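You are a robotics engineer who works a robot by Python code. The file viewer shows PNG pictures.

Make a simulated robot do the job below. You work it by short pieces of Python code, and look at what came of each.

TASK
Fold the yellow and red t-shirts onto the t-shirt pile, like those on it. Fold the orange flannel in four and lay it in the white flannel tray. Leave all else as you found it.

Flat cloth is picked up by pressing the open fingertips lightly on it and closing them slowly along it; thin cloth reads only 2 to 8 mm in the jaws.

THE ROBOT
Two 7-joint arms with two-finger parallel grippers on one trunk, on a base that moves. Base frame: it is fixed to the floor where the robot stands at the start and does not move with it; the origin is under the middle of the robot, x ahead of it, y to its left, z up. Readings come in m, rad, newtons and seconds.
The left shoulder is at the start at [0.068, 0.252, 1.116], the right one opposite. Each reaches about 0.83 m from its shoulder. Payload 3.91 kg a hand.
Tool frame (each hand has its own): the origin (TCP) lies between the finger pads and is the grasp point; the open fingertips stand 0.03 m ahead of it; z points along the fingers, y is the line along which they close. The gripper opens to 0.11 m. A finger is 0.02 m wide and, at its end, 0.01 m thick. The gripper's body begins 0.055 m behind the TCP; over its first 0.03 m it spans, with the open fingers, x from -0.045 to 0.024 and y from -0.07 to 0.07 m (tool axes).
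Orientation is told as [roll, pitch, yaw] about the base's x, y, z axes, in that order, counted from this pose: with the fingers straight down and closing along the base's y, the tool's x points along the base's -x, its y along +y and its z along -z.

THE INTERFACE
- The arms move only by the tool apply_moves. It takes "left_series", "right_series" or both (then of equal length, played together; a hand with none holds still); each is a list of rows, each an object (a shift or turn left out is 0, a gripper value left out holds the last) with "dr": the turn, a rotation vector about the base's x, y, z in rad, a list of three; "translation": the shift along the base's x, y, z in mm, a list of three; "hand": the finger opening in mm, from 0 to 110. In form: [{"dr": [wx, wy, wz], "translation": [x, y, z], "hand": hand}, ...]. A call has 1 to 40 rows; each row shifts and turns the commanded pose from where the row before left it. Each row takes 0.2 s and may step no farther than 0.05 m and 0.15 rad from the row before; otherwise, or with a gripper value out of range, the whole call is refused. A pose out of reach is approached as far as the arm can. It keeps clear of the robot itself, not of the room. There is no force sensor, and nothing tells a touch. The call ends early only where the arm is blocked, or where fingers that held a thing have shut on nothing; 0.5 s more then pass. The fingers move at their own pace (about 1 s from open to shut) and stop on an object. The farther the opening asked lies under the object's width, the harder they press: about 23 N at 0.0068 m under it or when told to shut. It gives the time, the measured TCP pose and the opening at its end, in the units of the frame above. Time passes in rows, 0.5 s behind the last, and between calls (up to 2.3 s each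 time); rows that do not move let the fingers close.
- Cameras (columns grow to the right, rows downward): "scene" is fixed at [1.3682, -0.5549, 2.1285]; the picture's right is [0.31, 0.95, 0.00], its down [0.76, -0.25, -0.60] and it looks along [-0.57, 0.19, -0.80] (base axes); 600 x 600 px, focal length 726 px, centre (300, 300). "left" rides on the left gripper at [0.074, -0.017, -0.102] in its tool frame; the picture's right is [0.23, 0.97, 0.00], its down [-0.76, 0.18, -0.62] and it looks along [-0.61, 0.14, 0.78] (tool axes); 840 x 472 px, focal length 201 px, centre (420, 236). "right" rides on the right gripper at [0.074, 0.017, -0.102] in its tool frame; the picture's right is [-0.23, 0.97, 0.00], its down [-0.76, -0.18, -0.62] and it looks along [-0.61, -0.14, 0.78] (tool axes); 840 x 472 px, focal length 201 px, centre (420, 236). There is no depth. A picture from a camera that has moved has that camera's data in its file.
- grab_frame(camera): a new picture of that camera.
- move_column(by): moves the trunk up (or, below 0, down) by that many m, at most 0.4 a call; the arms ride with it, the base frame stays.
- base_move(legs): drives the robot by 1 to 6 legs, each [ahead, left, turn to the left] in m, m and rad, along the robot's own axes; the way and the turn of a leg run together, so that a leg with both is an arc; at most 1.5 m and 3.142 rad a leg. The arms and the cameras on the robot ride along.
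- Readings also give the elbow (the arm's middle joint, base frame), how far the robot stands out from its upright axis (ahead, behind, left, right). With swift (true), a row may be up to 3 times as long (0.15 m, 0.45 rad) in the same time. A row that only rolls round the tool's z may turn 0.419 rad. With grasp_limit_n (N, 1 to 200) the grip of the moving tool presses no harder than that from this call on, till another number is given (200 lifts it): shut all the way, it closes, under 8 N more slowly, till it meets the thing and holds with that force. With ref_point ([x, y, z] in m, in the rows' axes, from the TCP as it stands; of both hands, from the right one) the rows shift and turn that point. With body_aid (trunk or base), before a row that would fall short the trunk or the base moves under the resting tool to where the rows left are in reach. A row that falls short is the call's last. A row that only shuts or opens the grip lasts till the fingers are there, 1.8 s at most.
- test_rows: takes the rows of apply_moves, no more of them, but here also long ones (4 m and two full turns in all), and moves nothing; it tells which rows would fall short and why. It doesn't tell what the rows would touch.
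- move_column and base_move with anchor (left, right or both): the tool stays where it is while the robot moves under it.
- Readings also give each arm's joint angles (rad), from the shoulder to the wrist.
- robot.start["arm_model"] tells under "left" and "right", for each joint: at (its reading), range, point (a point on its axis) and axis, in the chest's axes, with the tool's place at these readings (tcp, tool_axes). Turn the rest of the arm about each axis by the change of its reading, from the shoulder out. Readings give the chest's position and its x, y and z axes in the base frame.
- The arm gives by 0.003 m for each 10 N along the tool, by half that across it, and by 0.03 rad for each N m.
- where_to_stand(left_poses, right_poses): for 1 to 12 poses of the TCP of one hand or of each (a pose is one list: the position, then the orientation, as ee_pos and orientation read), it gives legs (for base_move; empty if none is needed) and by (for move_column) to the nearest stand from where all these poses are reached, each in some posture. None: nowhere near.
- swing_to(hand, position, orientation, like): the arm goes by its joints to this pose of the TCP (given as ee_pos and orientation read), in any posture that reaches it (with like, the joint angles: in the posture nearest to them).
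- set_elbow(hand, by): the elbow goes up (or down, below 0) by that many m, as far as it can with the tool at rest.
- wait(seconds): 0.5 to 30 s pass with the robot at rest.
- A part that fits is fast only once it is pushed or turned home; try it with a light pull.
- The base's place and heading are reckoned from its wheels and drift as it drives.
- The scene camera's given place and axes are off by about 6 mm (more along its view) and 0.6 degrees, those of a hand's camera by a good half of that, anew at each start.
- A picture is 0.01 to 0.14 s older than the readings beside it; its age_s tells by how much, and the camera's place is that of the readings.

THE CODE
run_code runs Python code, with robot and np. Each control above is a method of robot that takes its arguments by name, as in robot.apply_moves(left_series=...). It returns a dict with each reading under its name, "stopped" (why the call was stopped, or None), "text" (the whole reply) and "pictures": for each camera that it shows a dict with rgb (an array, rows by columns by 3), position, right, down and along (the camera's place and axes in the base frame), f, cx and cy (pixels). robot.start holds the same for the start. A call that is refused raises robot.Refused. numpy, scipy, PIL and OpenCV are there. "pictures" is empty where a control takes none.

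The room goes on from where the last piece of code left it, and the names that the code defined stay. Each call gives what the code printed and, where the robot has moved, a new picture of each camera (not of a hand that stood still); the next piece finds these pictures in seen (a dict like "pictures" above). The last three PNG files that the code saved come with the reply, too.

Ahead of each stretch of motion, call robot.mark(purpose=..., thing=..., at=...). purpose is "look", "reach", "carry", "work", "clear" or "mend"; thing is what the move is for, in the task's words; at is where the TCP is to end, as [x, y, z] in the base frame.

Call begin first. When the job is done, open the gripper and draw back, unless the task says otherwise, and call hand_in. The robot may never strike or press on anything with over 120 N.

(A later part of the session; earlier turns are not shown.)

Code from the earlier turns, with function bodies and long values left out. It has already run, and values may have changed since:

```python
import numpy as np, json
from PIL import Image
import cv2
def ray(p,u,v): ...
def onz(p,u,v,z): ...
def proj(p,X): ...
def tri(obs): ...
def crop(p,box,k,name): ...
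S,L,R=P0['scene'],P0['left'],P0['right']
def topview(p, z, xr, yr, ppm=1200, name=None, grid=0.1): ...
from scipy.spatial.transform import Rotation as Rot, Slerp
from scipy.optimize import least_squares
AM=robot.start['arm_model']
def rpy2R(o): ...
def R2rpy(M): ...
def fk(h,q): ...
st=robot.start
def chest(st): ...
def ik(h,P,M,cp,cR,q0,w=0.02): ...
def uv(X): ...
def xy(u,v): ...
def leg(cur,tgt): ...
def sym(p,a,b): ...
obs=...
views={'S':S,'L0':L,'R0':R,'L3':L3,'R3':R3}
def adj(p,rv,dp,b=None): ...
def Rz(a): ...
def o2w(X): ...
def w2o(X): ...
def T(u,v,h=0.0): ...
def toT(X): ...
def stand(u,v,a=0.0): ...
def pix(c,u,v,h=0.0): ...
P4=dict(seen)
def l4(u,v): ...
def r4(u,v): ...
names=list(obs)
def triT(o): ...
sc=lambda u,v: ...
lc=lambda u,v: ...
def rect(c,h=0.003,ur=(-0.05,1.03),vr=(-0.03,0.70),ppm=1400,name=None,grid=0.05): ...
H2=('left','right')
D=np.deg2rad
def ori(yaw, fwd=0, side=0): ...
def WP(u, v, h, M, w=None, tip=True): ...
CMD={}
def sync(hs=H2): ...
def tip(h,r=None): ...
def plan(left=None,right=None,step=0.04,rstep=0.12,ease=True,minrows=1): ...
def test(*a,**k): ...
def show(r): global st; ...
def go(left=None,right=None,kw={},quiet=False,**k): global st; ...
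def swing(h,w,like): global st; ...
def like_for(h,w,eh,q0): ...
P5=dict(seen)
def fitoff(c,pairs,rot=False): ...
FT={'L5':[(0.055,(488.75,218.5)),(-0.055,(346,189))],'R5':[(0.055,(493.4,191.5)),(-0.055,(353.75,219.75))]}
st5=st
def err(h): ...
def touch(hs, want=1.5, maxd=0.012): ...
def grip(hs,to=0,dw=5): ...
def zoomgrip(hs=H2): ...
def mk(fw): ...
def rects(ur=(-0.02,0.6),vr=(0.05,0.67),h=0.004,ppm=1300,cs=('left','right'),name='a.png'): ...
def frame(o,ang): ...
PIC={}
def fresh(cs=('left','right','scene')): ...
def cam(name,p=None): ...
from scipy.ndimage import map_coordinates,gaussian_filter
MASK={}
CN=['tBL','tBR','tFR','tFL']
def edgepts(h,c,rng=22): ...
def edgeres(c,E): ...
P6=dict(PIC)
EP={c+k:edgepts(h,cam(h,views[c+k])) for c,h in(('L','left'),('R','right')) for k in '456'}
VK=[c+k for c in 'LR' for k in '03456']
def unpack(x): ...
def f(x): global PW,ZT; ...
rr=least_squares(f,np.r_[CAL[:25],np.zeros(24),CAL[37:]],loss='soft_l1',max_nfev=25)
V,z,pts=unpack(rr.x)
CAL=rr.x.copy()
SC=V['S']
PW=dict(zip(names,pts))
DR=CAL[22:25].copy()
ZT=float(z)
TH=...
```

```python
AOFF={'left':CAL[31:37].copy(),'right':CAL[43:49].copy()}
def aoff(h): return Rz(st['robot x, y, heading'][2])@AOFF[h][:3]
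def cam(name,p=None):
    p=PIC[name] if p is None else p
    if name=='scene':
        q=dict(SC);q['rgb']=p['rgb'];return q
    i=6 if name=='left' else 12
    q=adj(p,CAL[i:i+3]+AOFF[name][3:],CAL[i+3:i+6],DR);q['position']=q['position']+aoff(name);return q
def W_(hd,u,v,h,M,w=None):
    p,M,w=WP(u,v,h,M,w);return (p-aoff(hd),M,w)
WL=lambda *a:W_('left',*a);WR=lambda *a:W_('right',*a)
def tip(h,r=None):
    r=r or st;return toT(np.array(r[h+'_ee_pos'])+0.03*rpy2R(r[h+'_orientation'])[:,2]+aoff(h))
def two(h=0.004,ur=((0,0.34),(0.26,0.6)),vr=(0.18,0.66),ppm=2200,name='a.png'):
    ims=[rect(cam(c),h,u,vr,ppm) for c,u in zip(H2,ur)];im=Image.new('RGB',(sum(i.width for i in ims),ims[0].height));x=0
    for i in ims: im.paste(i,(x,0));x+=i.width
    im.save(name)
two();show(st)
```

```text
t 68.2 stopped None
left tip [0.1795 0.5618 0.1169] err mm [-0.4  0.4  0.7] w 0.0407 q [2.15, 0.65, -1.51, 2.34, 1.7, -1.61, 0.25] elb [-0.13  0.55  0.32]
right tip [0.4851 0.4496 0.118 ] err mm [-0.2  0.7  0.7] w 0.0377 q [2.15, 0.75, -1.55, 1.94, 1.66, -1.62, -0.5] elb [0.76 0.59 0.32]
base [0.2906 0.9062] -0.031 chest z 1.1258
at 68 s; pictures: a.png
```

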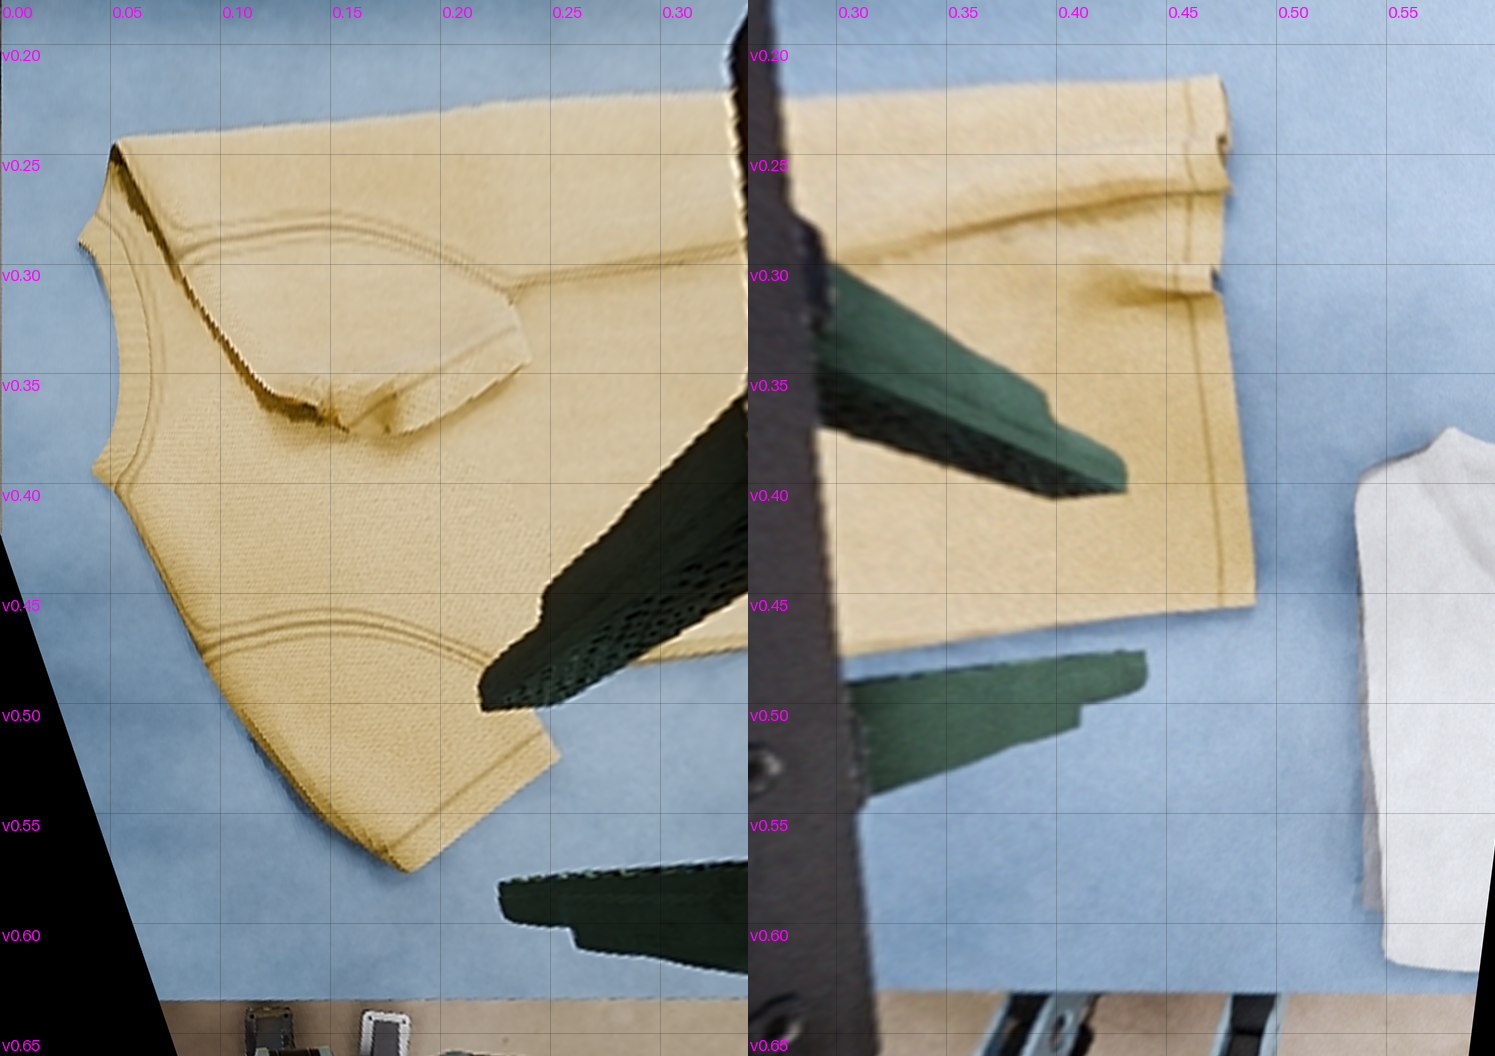

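```python
gl=(0.186,0.549);gr=(0.470,0.436)
robot.mark(purpose='reach',thing='yellow t-shirt',at=WL(*gl,0.002,ori(-85))[0].tolist())
go([WL(*gl,0.03,ori(-85),32),WL(*gl,0.002,ori(-85),32)],[WR(*gr,0.03,ori(95),32),WR(*gr,0.001,ori(95),32)],step=0.025)
touch(H2,maxd=0.006)
robot.mark(purpose='work',thing='yellow t-shirt',at=CMD['left'][0].tolist())
grip(H2);fresh();zoomgrip();two()
```

```text
t 70.0 stopped None
left tip [0.1861 0.5496 0.0044] err mm [0.6 0.2 2.4] w 0.0301 q [1.95, 0.63, -1.7, 2.27, 1.37, -1.48, 0.21] elb [-0.12  0.54  0.26]
right tip [0.4695 0.4358 0.0028] err mm [-0.3 -0.4  1.8] w 0.0315 q [1.96, 0.67, -1.66, 1.86, 1.45, -1.44, -0.5] elb [0.74 0.58 0.26]
base [0.2906 0.9062] -0.031 chest z 1.1253
t 73.0 stopped None
left tip [0.1867 0.5495 0.0045] err mm [0.5 0.6 2.5] w 0.0023 q [1.95, 0.63, -1.7, 2.27, 1.37, -1.48, 0.2] elb [-0.12  0.54  0.26]
right tip [0.4694 0.4356 0.003 ] err mm [-0.5 -0.4  2. ] w 0.0032 q [1.96, 0.68, -1.66, 1.85, 1.45, -1.44, -0.5] elb [0.74 0.58 0.26]
base [0.2906 0.9062] -0.031 chest z 1.1253
at 73 s; pictures: scene, right, left, g.png, a.png
```

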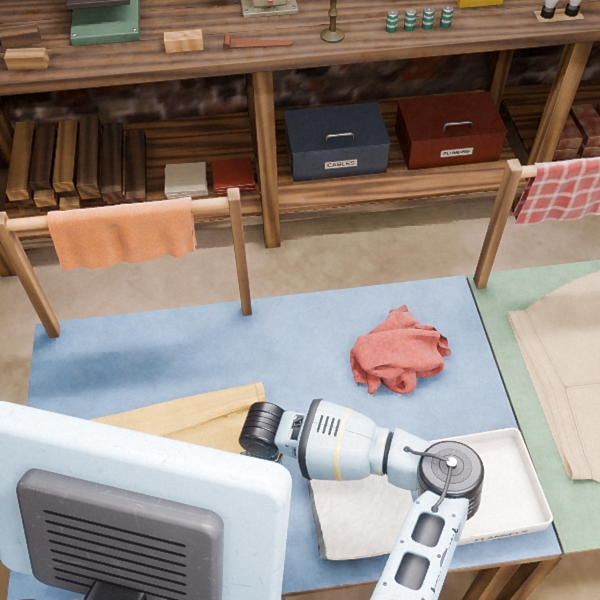

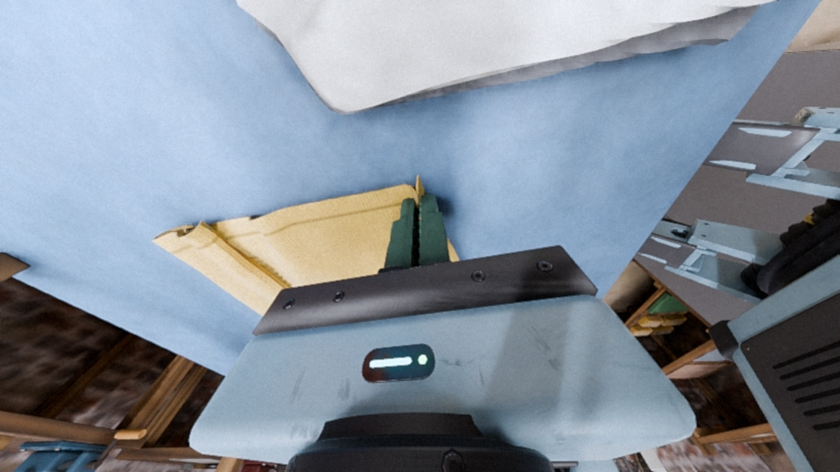

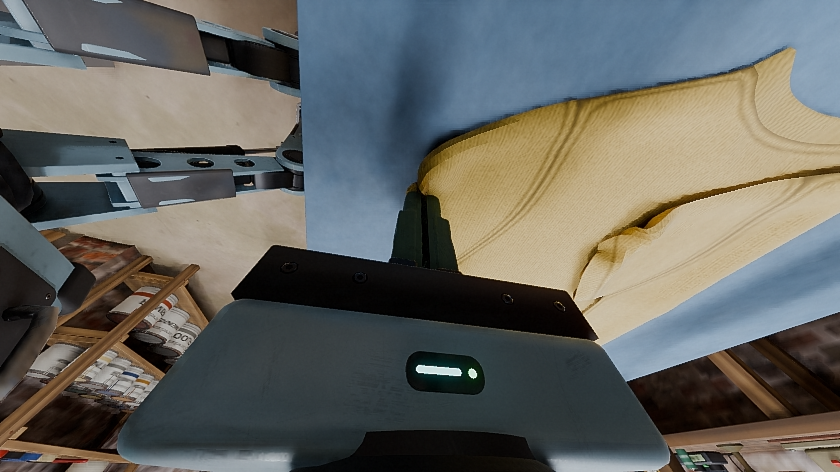

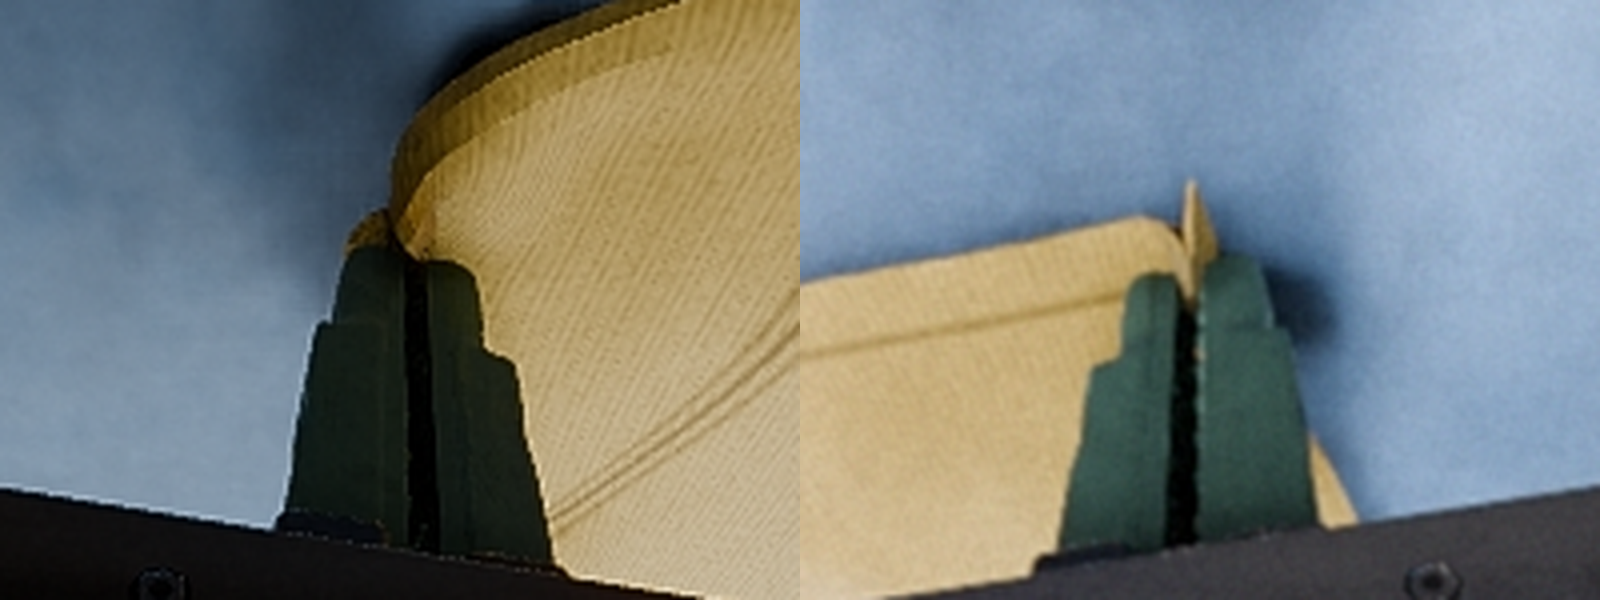

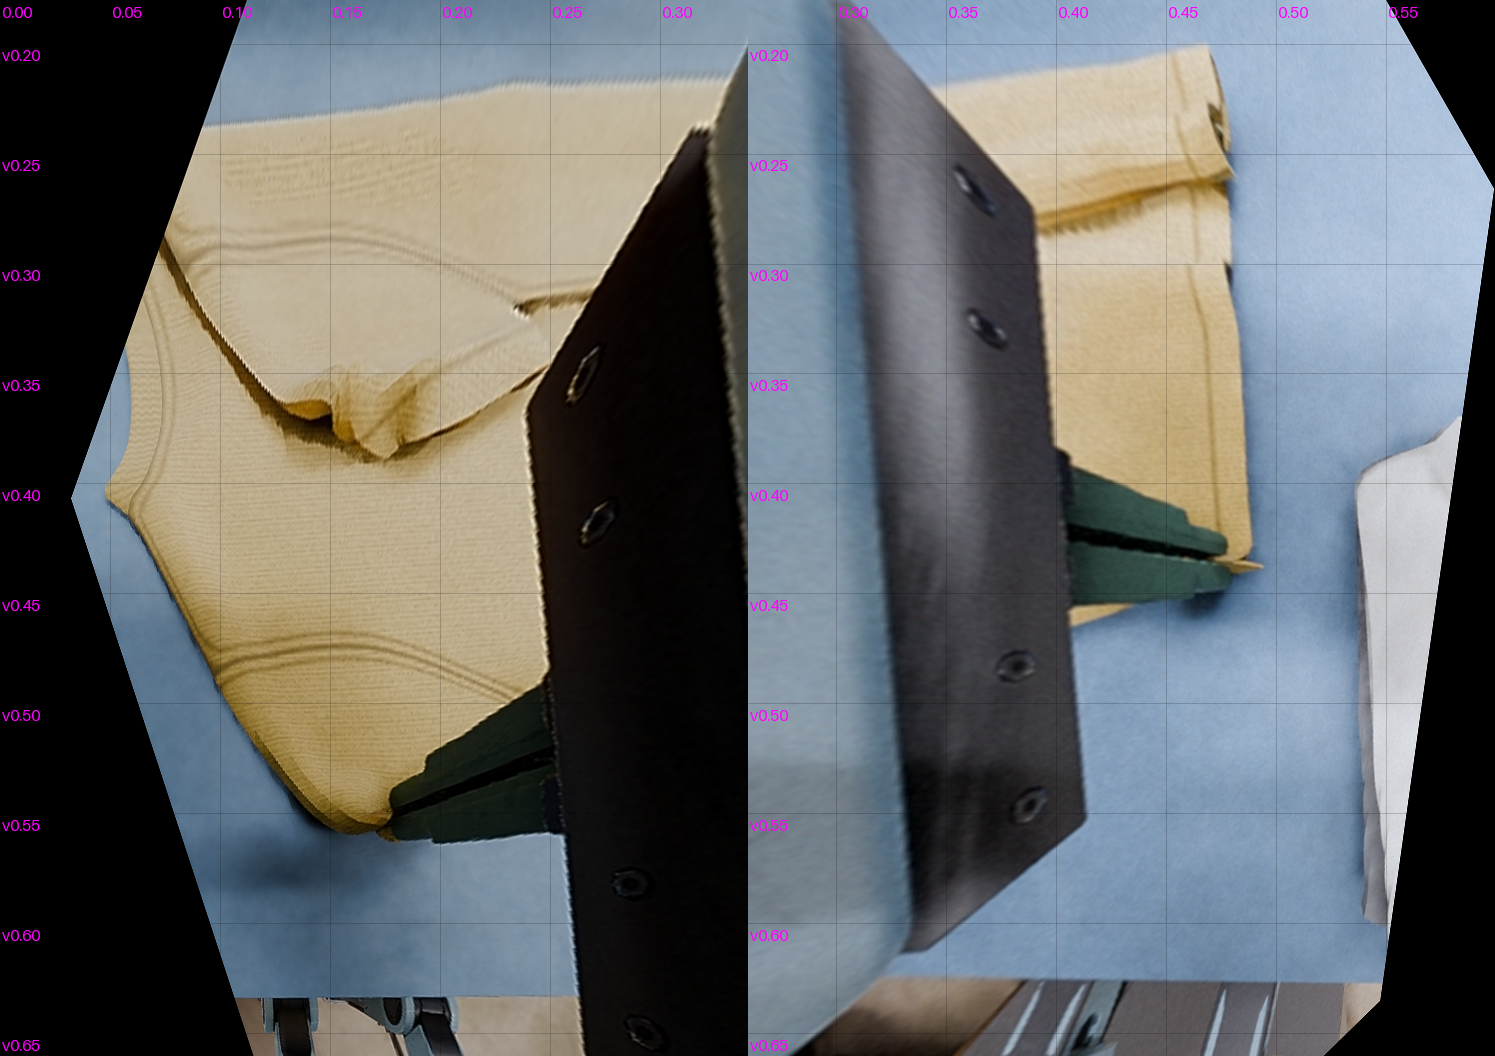

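```python
def ymask(rgb):
    a=rgb.astype(float);return (a[...,0]-a[...,2])>20
im=np.array(rect(cam('scene'),0.008,(0.1,0.5),(0.15,0.3),2000,grid=0))
m=ymask(im)
for u in(0.13,0.2,0.25,0.3,0.35,0.4,0.46): print(u,0.15+np.argmax(m[:,int((u-0.1)*2000)])/2000)
im=np.array(rect(cam('scene',S),0.035,(0.5,0.8),(0.35,0.65),4000,name='a.png',grid=0.02))
```

```text
0.13 0.15
0.2 0.25
0.25 0.242
0.3 0.2355
0.35 0.22999999999999998
0.4 0.22549999999999998
0.46 0.22
at 73 s; pictures: a.png
```

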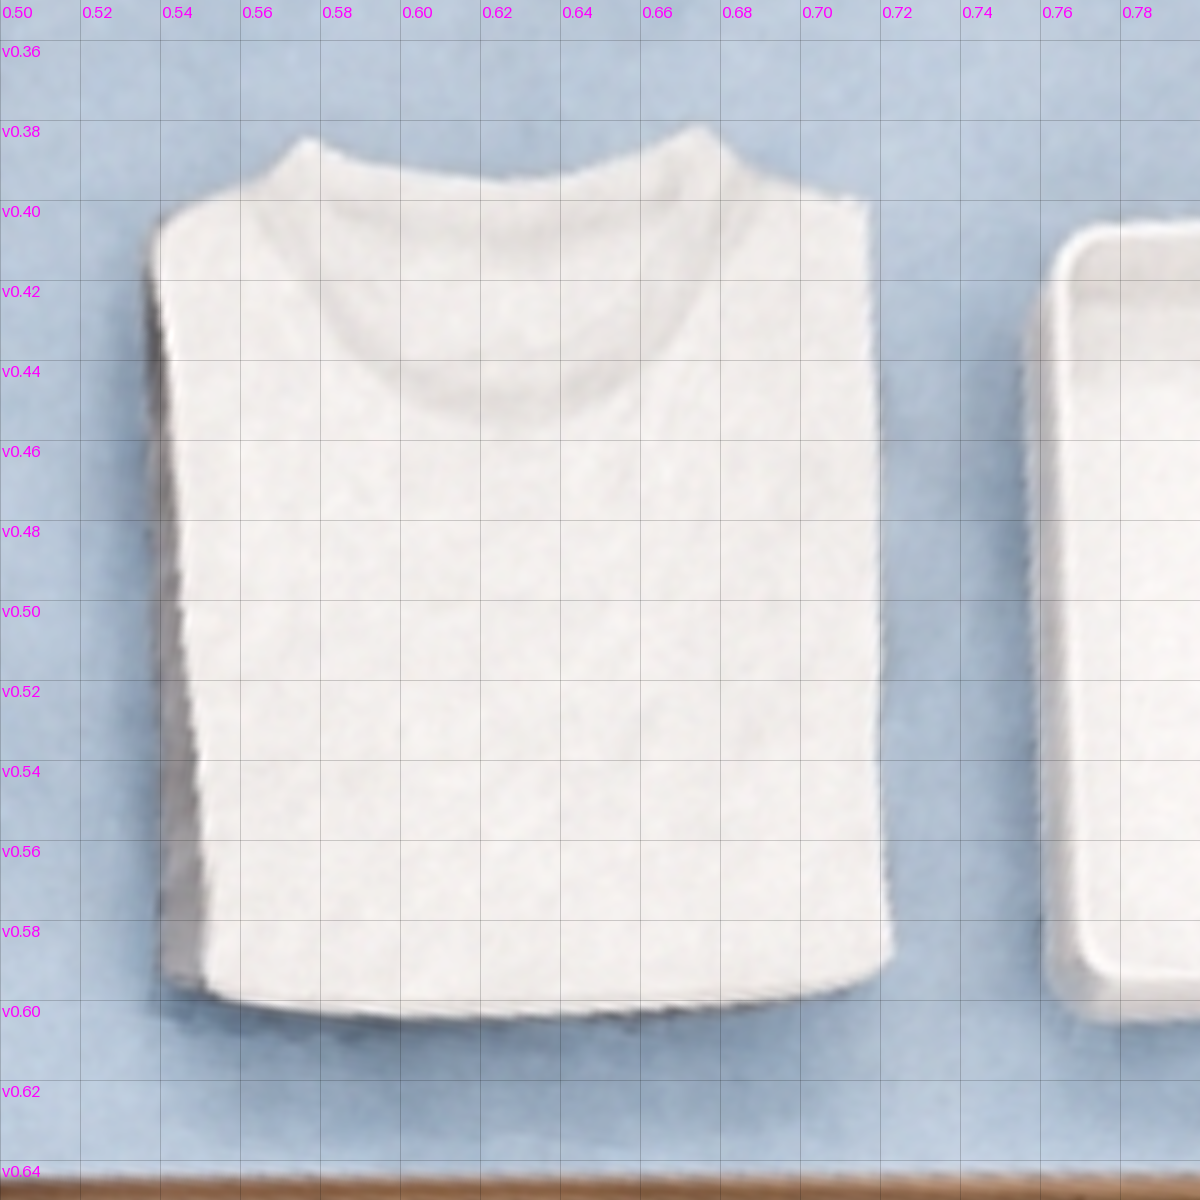

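```python
nn=np.array([0.113,0.994])
def arc(g,d,h1,hd,yaw,f1,k=0.85,angs=(30,60,90,120,150,180)):
    c=np.array(g)-d*nn;out=[]
    for a in angs:
        h=0.004+(h1-0.004)*a/180+k*d*np.sin(D(a));out.append(W_(hd,*(c+nn*d*np.cos(D(a))),h,ori(yaw,f1*a/180)))
    return out
Lw=arc(tip('left')[:2],0.121,0.018,'left',-85,-22);Rw=arc(tip('right')[:2],0.040,0.013,'right',95,-22,k=0.8)
print([round(float(np.linalg.norm(a[0]-b[0])),3) for a,b in zip([CMD['left']]+Lw,[CMD['right']]+Rw)])
test(Lw,Rw,step=0.028)
robot.mark(purpose='work',thing='yellow t-shirt',at=Lw[-1][0].tolist())
go(Lw,Rw,step=0.028);fresh();two(h=0.008);zoomgrip()
```

```text
[0.311, 0.309, 0.308, 0.306, 0.306, 0.306, 0.306]
rows 14
every row is in reach
t 76.2 stopped None
left tip [0.1596 0.3094 0.0186] err mm [0.4 0.4 0.6] w 0.0021 q [1.94, 0.19, -1.57, 0.72, 1.71, -1.79, -0.91] elb [0.02 0.5  0.26]
right tip [0.4596 0.3561 0.0139] err mm [-0.2 -0.7  0.8] w 0.003 q [1.95, 0.3, -1.61, 0.98, 1.76, -1.75, -1.0] elb [0.62 0.53 0.26]
base [0.2906 0.9062] -0.031 chest z 1.1265
at 76 s; pictures: scene, right, left, a.png, g.png
```

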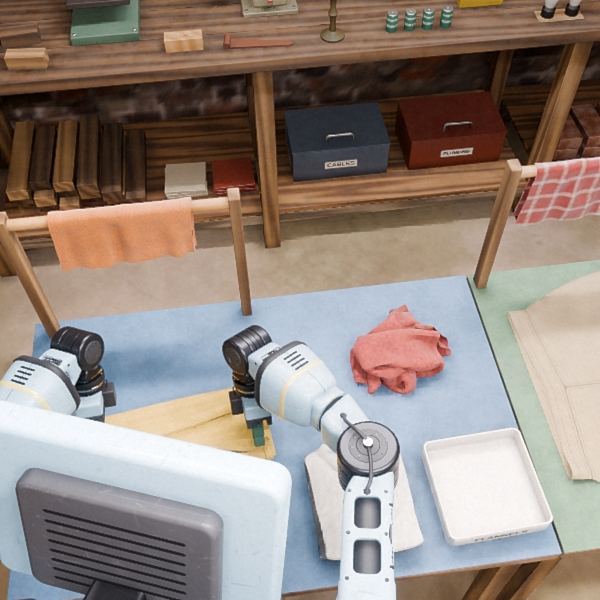

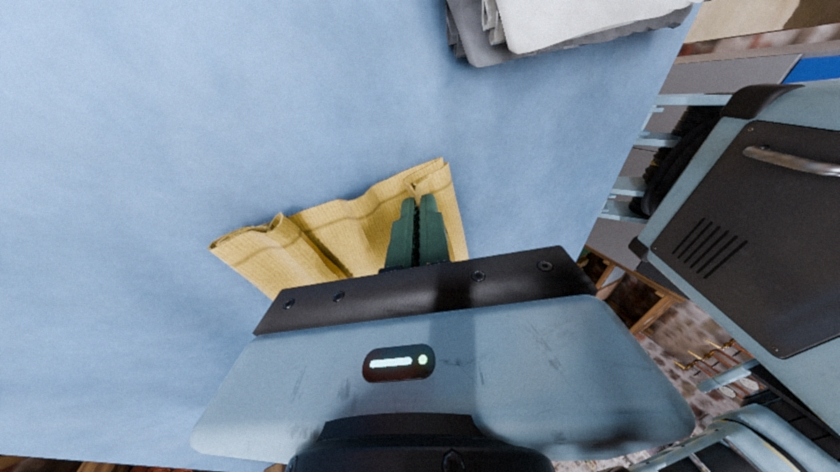

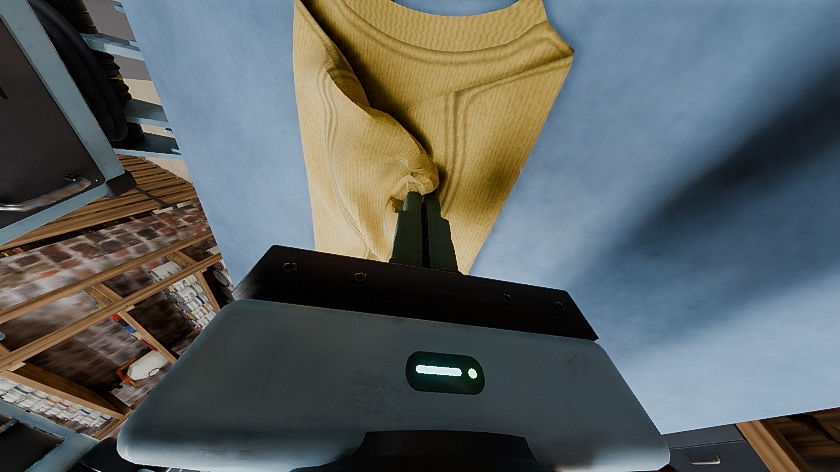

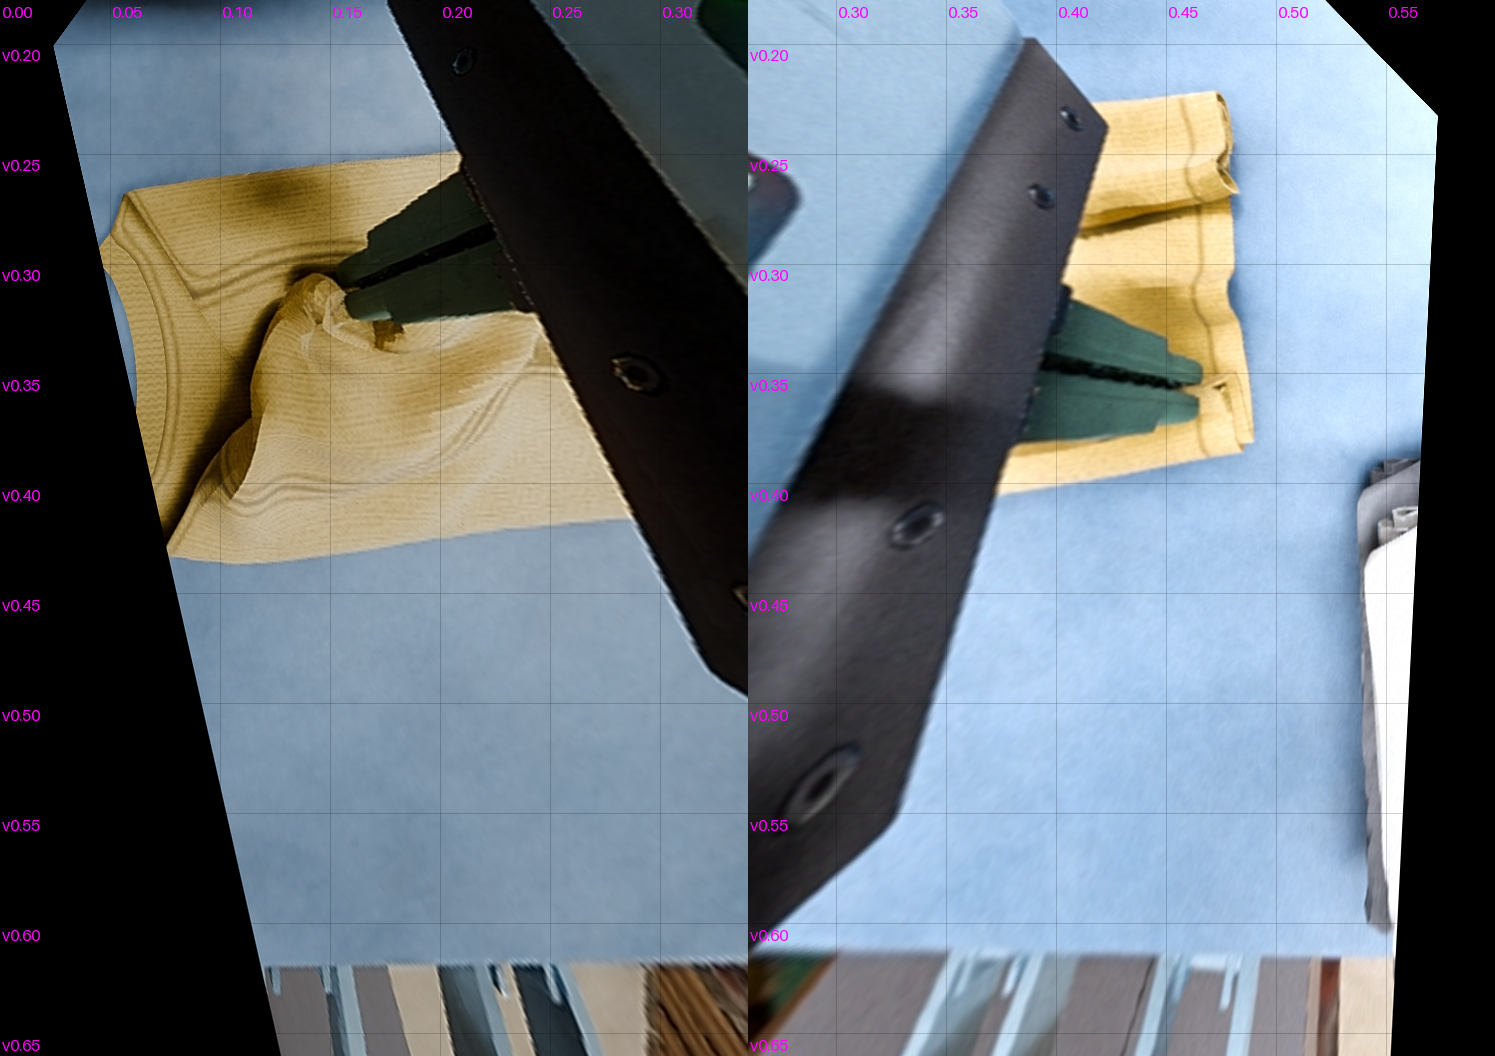

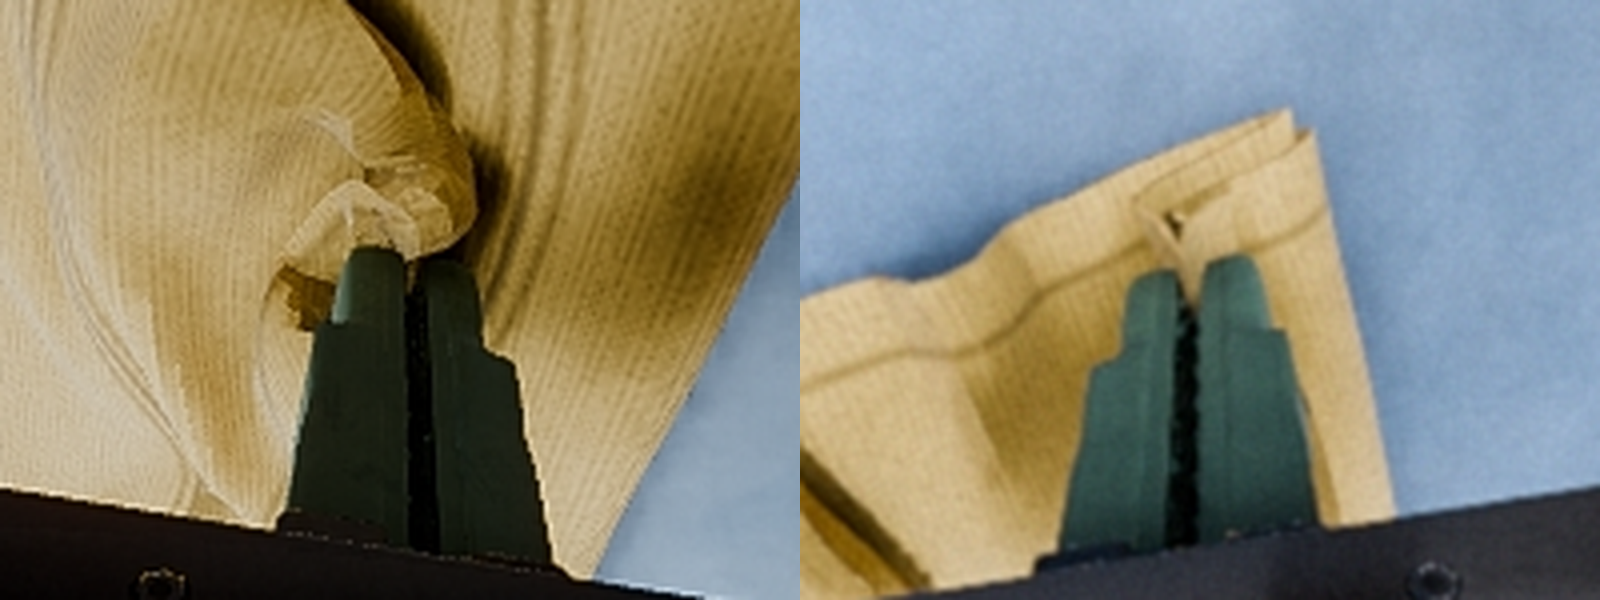

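```python
def chest_at(u,v,a):
    b=st['robot x, y, heading'];cp,cR=chest(st);s=stand(u,v,D(a));Z=Rz(s[2]-b[2])
    return Z@(cp-[b[0],b[1],0])+[s[0],s[1],0],Z@cR
def segd(a,b,c,d):
    t=np.linspace(0,1,12)[:,None];A=a+t*(b-a);B=c+t*(d-c);return np.linalg.norm(A[:,None]-B[None],axis=2).min()
def ikE(h,w,cp,cR,eh,q0):
    rg=np.array(AM[h]['range']);Pc=cR.T@(w[0]-cp);Mc=cR.T@w[1]
    def f(q):
        p,m,pts=fk(h,q);return np.r_[(p-Pc)*10,Rot.from_matrix(m@Mc.T).as_rotvec()*2,0.3*((cp+cR@pts[3])[2]-ZT-eh)]
    r=least_squares(f,np.clip(q0,rg[:,0]+1e-3,rg[:,1]-1e-3),bounds=(rg[:,0],rg[:,1]),max_nfev=30);p,m,pts=fk(h,r.x)
    return r.x,np.linalg.norm(r.fun[:6]),cp+pts[[1,3,5]]@cR.T
def evalstand(s,pairs):
    cp,cR=chest_at(*s);out=[]
    for wl,wr in pairs:
        A={}
        for h,w in(('left',wl),('right',wr)):
            A[h]=ikE(h,w,cp,cR,toT(w[0])[2]+0.22,[1.95,0.5,-1.6,1.5,1.5,-1.5,-0.8])
        l,r=A['left'][2],A['right'][2]
        dm=min(segd(l[0],l[1],r[1],r[2]),segd(l[1],l[2],r[1],r[2]),segd(l[1],l[2],r[0],r[1]))
        out.append((round(np.linalg.norm(l[2]-l[0]),2),round(np.linalg.norm(r[2]-r[0]),2),round(dm,2),round(A['left'][1]+A['right'][1],3)))
    return np.array(out).tolist()
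Y=frame((0.044,0.352),6.5)
def pair(s,h,sd,w=0.063,sp=13,wd=None): return WL(*Y(s,-w),h,ori(-173.5,-sp,sd),wd),WR(*Y(s,w),h,ori(6.5,sp,sd),wd)
prs=[pair(0.428,0,0),pair(0.23,0.17,-10),pair(0.045,0.02,-20),pair(0.21,0,0)]
for s in[(0.17,0.83,-40),(0.2,0.82,-30),(0.15,0.84,-50),(0.22,0.83,-40),(0.2,0.84,-50),(0.25,0.80,-20)]: print(s,evalstand(s,prs))
```

```text
(0.17, 0.83, -40) [[0.62, 0.54, 0.2, 0.0], [0.46, 0.54, 0.21, 0.0], [0.39, 0.49, 0.2, 1.199], [0.47, 0.53, 0.21, 0.0]]
(0.2, 0.82, -30) [[0.63, 0.49, 0.19, 0.0], [0.48, 0.51, 0.21, 0.0], [0.41, 0.5, 0.22, 1.011], [0.48, 0.5, 0.21, 0.0]]
(0.15, 0.84, -50) [[0.6, 0.6, 0.21, 0.0], [0.44, 0.54, 0.25, 0.278], [0.38, 0.48, 0.19, 1.441], [0.45, 0.55, 0.24, 0.179]]
(0.22, 0.83, -40) [[0.58, 0.54, 0.21, 0.0], [0.44, 0.54, 0.23, 0.179], [0.39, 0.48, 0.19, 1.528], [0.44, 0.54, 0.22, 0.063]]
(0.2, 0.84, -50) [[0.56, 0.59, 0.21, 0.0], [0.42, 0.53, 0.26, 0.536], [0.38, 0.47, 0.18, 1.73], [0.42, 0.53, 0.26, 0.429]]
(0.25, 0.8, -20) [[0.63, 0.42, 0.19, 0.0], [0.48, 0.48, 0.2, 0.0], [0.42, 0.51, 0.22, 0.951], [0.49, 0.47, 0.21, 0.0]]
at 76 s; pictures: none, as the robot has not moved
```

```python
cp,cR=chest_at(0.17,0.83,-40)
for wl,wr in prs:
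    for h,w in(('left',wl),('right',wr)):
        q,e,pts=ikE(h,w,cp,cR,toT(w[0])[2]+0.22,[1.95,0.5,-1.6,1.5,1.5,-1.5,-0.8]);print(h,q.round(2),round(e,3),[toT(p).round(2).tolist() for p in pts])
```

```text
left [ 1.92  0.25 -1.53  0.75  1.68 -1.55 -1.84] 0.0 [[0.02, 0.62, 0.3], [0.19, 0.33, 0.25], [0.46, 0.19, 0.21]]
right [ 1.93  0.07 -1.63  1.32  1.33 -1.28  0.47] 0.0 [[0.4, 0.94, 0.3], [0.61, 0.69, 0.25], [0.48, 0.41, 0.21]]
left [ 2.74  0.95 -2.23  1.74  2.19 -1.32 -1.75] 0.0 [[0.02, 0.62, 0.3], [-0.06, 0.32, 0.41], [0.23, 0.22, 0.38]]
right [ 2.49 -0.36 -1.7   1.33  1.74 -1.41  0.86] 0.0 [[0.4, 0.94, 0.3], [0.47, 0.64, 0.42], [0.24, 0.43, 0.38]]
left [ 2.58  1.72 -2.27  2.04  1.81 -1.26 -2.06] 0.0 [[0.02, 0.62, 0.3], [-0.24, 0.41, 0.27], [0.01, 0.24, 0.22]]
right [ 1.59 -0.4  -1.57  1.6   0.74 -1.6   1.03] 1.199 [[0.4, 0.94, 0.3], [0.45, 0.64, 0.16], [0.17, 0.52, 0.21]]
left [ 1.82  0.99 -1.48  1.71  1.65 -1.51 -1.63] 0.0 [[0.02, 0.62, 0.3], [-0.05, 0.3, 0.25], [0.24, 0.22, 0.21]]
right [ 1.92 -0.31 -1.69  1.37  1.25 -1.35  0.92] 0.0 [[0.4, 0.94, 0.3], [0.5, 0.63, 0.25], [0.26, 0.44, 0.21]]
at 76 s; pictures: none, as the robot has not moved
```

```python
prs=[pair(0.428,0,0),pair(0.428,0.27,0),pair(0.215,0.02,-15),pair(0.385,0,0)]
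for s in[(0.27,0.80,-25),(0.25,0.82,-30),(0.23,0.83,-35),(0.22,0.82,-30),(0.20,0.83,-40)]:
    print(s,evalstand(s,prs));cp,cR=chest_at(*s);print('   ',[ikE('right',p[1],cp,cR,toT(p[1][0])[2]+0.22,[1.95,0.5,-1.6,1.5,1.5,-1.5,-0.8])[0][1].round(2) for p in prs])
```

```text
(0.27, 0.8, -25) [[0.59, 0.45, 0.2, 0.0], [0.62, 0.48, 0.18, 0.001], [0.44, 0.53, 0.21, 0.002], [0.56, 0.45, 0.21, 0.0]]
    [np.float64(0.31), np.float64(0.23), np.float64(-0.4), np.float64(0.21)]
(0.25, 0.82, -30) [[0.6, 0.49, 0.2, 0.0], [0.62, 0.51, 0.18, 0.006], [0.44, 0.53, 0.22, 0.116], [0.57, 0.49, 0.21, 0.0]]
    [np.float64(0.2), np.float64(0.1), np.float64(-0.4), np.float64(0.11)]
(0.23, 0.83, -35) [[0.6, 0.52, 0.2, 0.0], [0.62, 0.54, 0.18, 0.001], [0.44, 0.53, 0.23, 0.231], [0.57, 0.51, 0.21, 0.0]]
    [np.float64(0.1), np.float64(-0.01), np.float64(-0.4), np.float64(0.02)]
(0.22, 0.82, -30) [[0.62, 0.49, 0.2, 0.0], [0.64, 0.51, 0.17, 0.009], [0.45, 0.53, 0.21, 0.0], [0.59, 0.48, 0.21, 0.0]]
    [np.float64(0.26), np.float64(0.16), np.float64(-0.38), np.float64(0.18)]
(0.2, 0.83, -40) [[0.6, 0.54, 0.21, 0.0], [0.62, 0.56, 0.19, 0.006], [0.43, 0.53, 0.24, 0.257], [0.56, 0.53, 0.21, 0.0]]
    [np.float64(0.03), np.float64(-0.12), np.float64(-0.4), np.float64(-0.04)]
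at 76 s; pictures: none, as the robot has not moved
```

```python
prs=[pair(0.428,0,0),pair(0.428,0.27,10),pair(0.215,0.02,-10),pair(0.385,0,0)]
for s in[(0.27,0.79,-20),(0.29,0.785,-15),(0.31,0.78,-10),(0.25,0.80,-25),(0.34,0.775,0)]:
    print(s,evalstand(s,prs));cp,cR=chest_at(*s);print('   ',[ikE('right',p[1],cp,cR,toT(p[1][0])[2]+0.22,[1.95,0.5,-1.6,1.5,1.5,-1.5,-0.8])[0][1].round(2) for p in prs])
```

```text
(0.27, 0.79, -20) [[0.61, 0.42, 0.2, 0.0], [0.64, 0.44, 0.17, 0.108], [0.46, 0.49, 0.21, 0.0], [0.58, 0.42, 0.21, 0.0]]
    [np.float64(0.44), np.float64(0.46), np.float64(-0.26), np.float64(0.33)]
(0.29, 0.785, -15) [[0.62, 0.39, 0.19, 0.0], [0.64, 0.42, 0.17, 0.141], [0.47, 0.48, 0.2, 0.0], [0.58, 0.4, 0.2, 0.0]]
    [np.float64(0.51), np.float64(0.51), np.float64(-0.22), np.float64(0.39)]
(0.31, 0.78, -10) [[0.62, 0.37, 0.19, 0.0], [0.64, 0.4, 0.17, 0.182], [0.48, 0.48, 0.2, 0.0], [0.59, 0.38, 0.2, 0.0]]
    [np.float64(0.56), np.float64(0.6), np.float64(-0.19), np.float64(0.44)]
(0.25, 0.8, -25) [[0.61, 0.45, 0.2, 0.0], [0.64, 0.47, 0.17, 0.097], [0.45, 0.5, 0.21, 0.0], [0.58, 0.45, 0.21, 0.0]]
    [np.float64(0.36), np.float64(0.33), np.float64(-0.29), np.float64(0.26)]
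(0.34, 0.775, 0) [[0.64, 0.33, 0.16, 0.032], [0.64, 0.36, 0.17, 0.371], [0.51, 0.46, 0.18, 0.0], [0.61, 0.34, 0.18, 0.0]]
    [np.float64(0.69), np.float64(0.74), np.float64(-0.1), np.float64(0.55)]
at 76 s; pictures: none, as the robot has not moved
```

```python
def pre(w,s):
    # pose now that becomes w once the base stands at s=(u,v,deg)
    b=st['robot x, y, heading'];t=stand(s[0],s[1],D(s[2]));Z=Rz(b[2]-t[2])
    return (Z@(w[0]-[t[0],t[1],0])+[b[0],b[1],0],Z@w[1],w[2])
def drive(*ss,**k):
    global st
    cur=st['robot x, y, heading'];legs=[]
    for s in ss:
        t=stand(s[0],s[1],D(s[2]));legs.append(leg(cur,t));cur=t
    st=robot.base_move(legs=legs,**k);sync();show(st);return st
def rel(h,du=0,dv=0,dh=0,w=None,M=None):
    p,M0,_=CMD[h];M=M0 if M is None else M
    return (p+0.03*(M0[:,2]-M[:,2])+T(du,dv,dh)-T(0,0,0),M,w)
SB=(0.29,0.795,-20)
robot.mark(purpose='clear',thing='yellow t-shirt',at=rel('left',0,-0.012,0.06)[0].tolist())
go([rel('left',0,-0.008,0.005,34)],[rel('right',0,-0.004,0.006,30)],minrows=4,quiet=True)
a,b=pair(0.428,0.13,0,wd=32)
Lw=[rel('left',0,-0.015,0.06,34),pre(a,SB)];Rw=[rel('right',0,-0.015,0.06,30),pre(b,SB)]
test(Lw,Rw)
robot.mark(purpose='reach',thing='yellow t-shirt',at=a[0].tolist())
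go(Lw,Rw);fresh();rects(h=0.008,ur=(0,0.56),vr=(0.15,0.5),ppm=1400,cs=('left','right'))
```

```text
rows 14
every row is in reach
t 80.7 stopped None
left tip [0.2826 0.3271 0.1311] err mm [0.7 0.7 1.1] w 0.0338 q [2.12, 0.1, -1.48, 0.96, 1.77, -1.75, -1.8] elb [0.05 0.5  0.32]
right tip [0.3314 0.4399 0.1307] err mm [-0.8 -0.4  0.7] w 0.0329 q [2.25, 0.39, -1.63, 1.91, 1.53, -1.43, 1.07] elb [0.65 0.54 0.35]
base [0.2906 0.9062] -0.031 chest z 1.1258
at 81 s; pictures: scene, right, left, a.png
```

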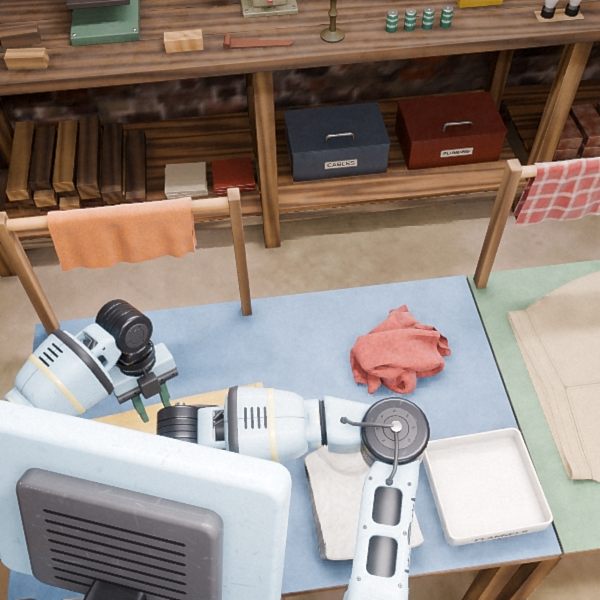

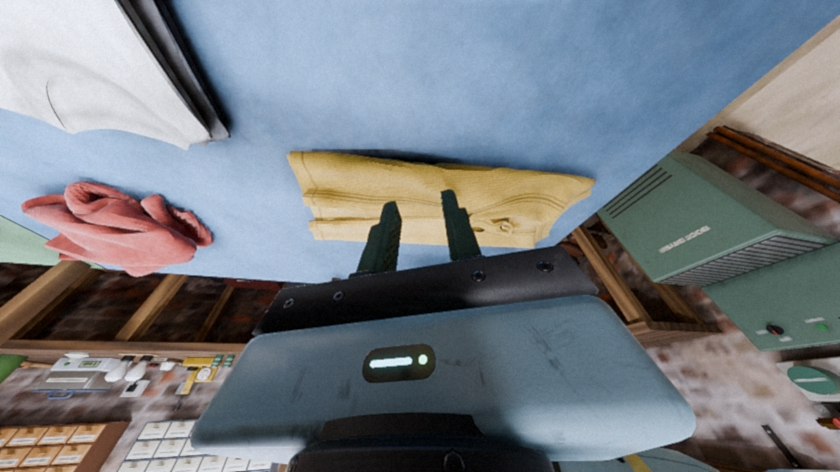

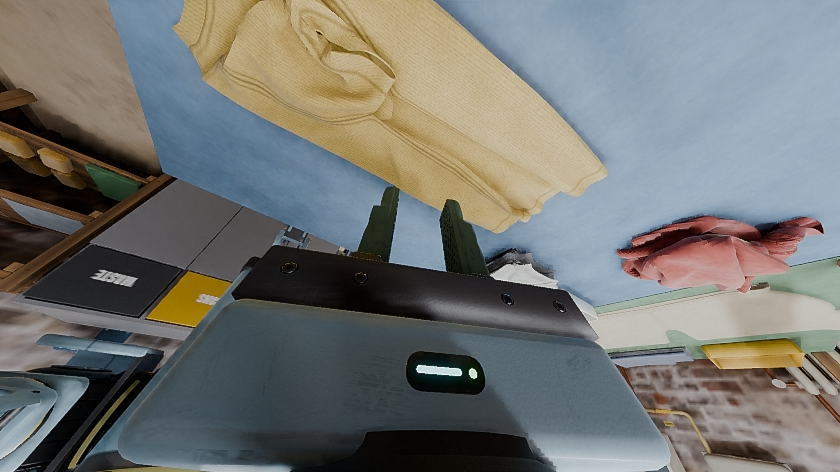

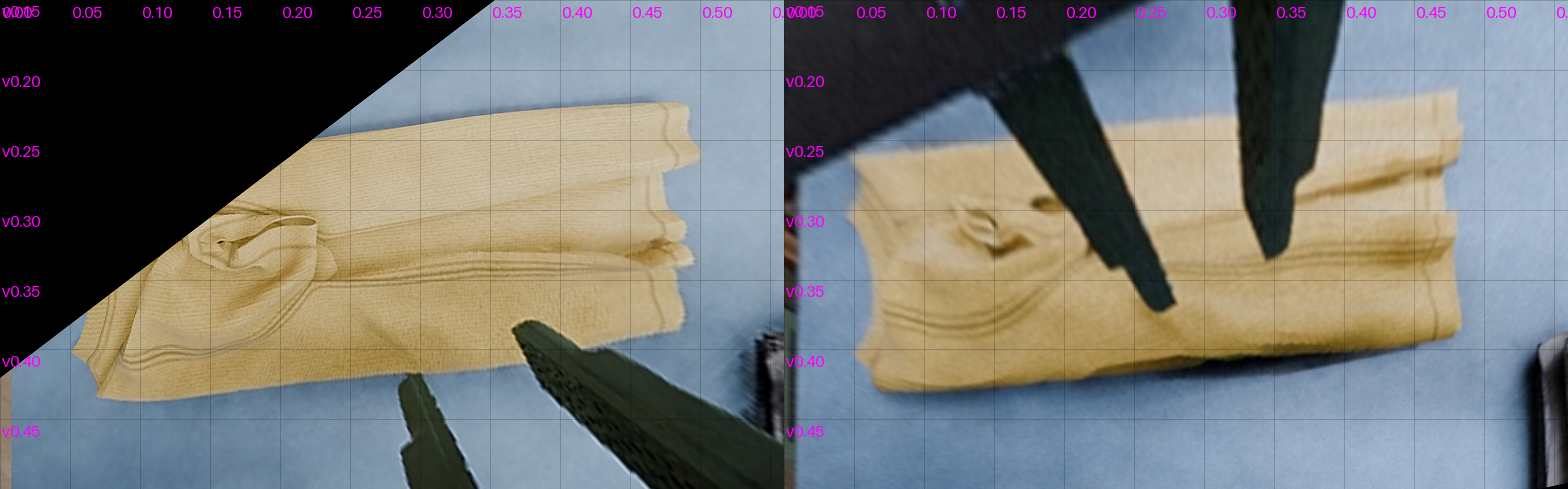

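```python
P7=dict(PIC)
crop(PIC['left'],(160,0,460,160),5,'a.png');crop(PIC['right'],(270,130,610,260),5,'b.png');crop(PIC['left'],(400,110,620,245),6,'c.png')
```

```text
at 81 s; pictures: a.png, b.png, c.png
```

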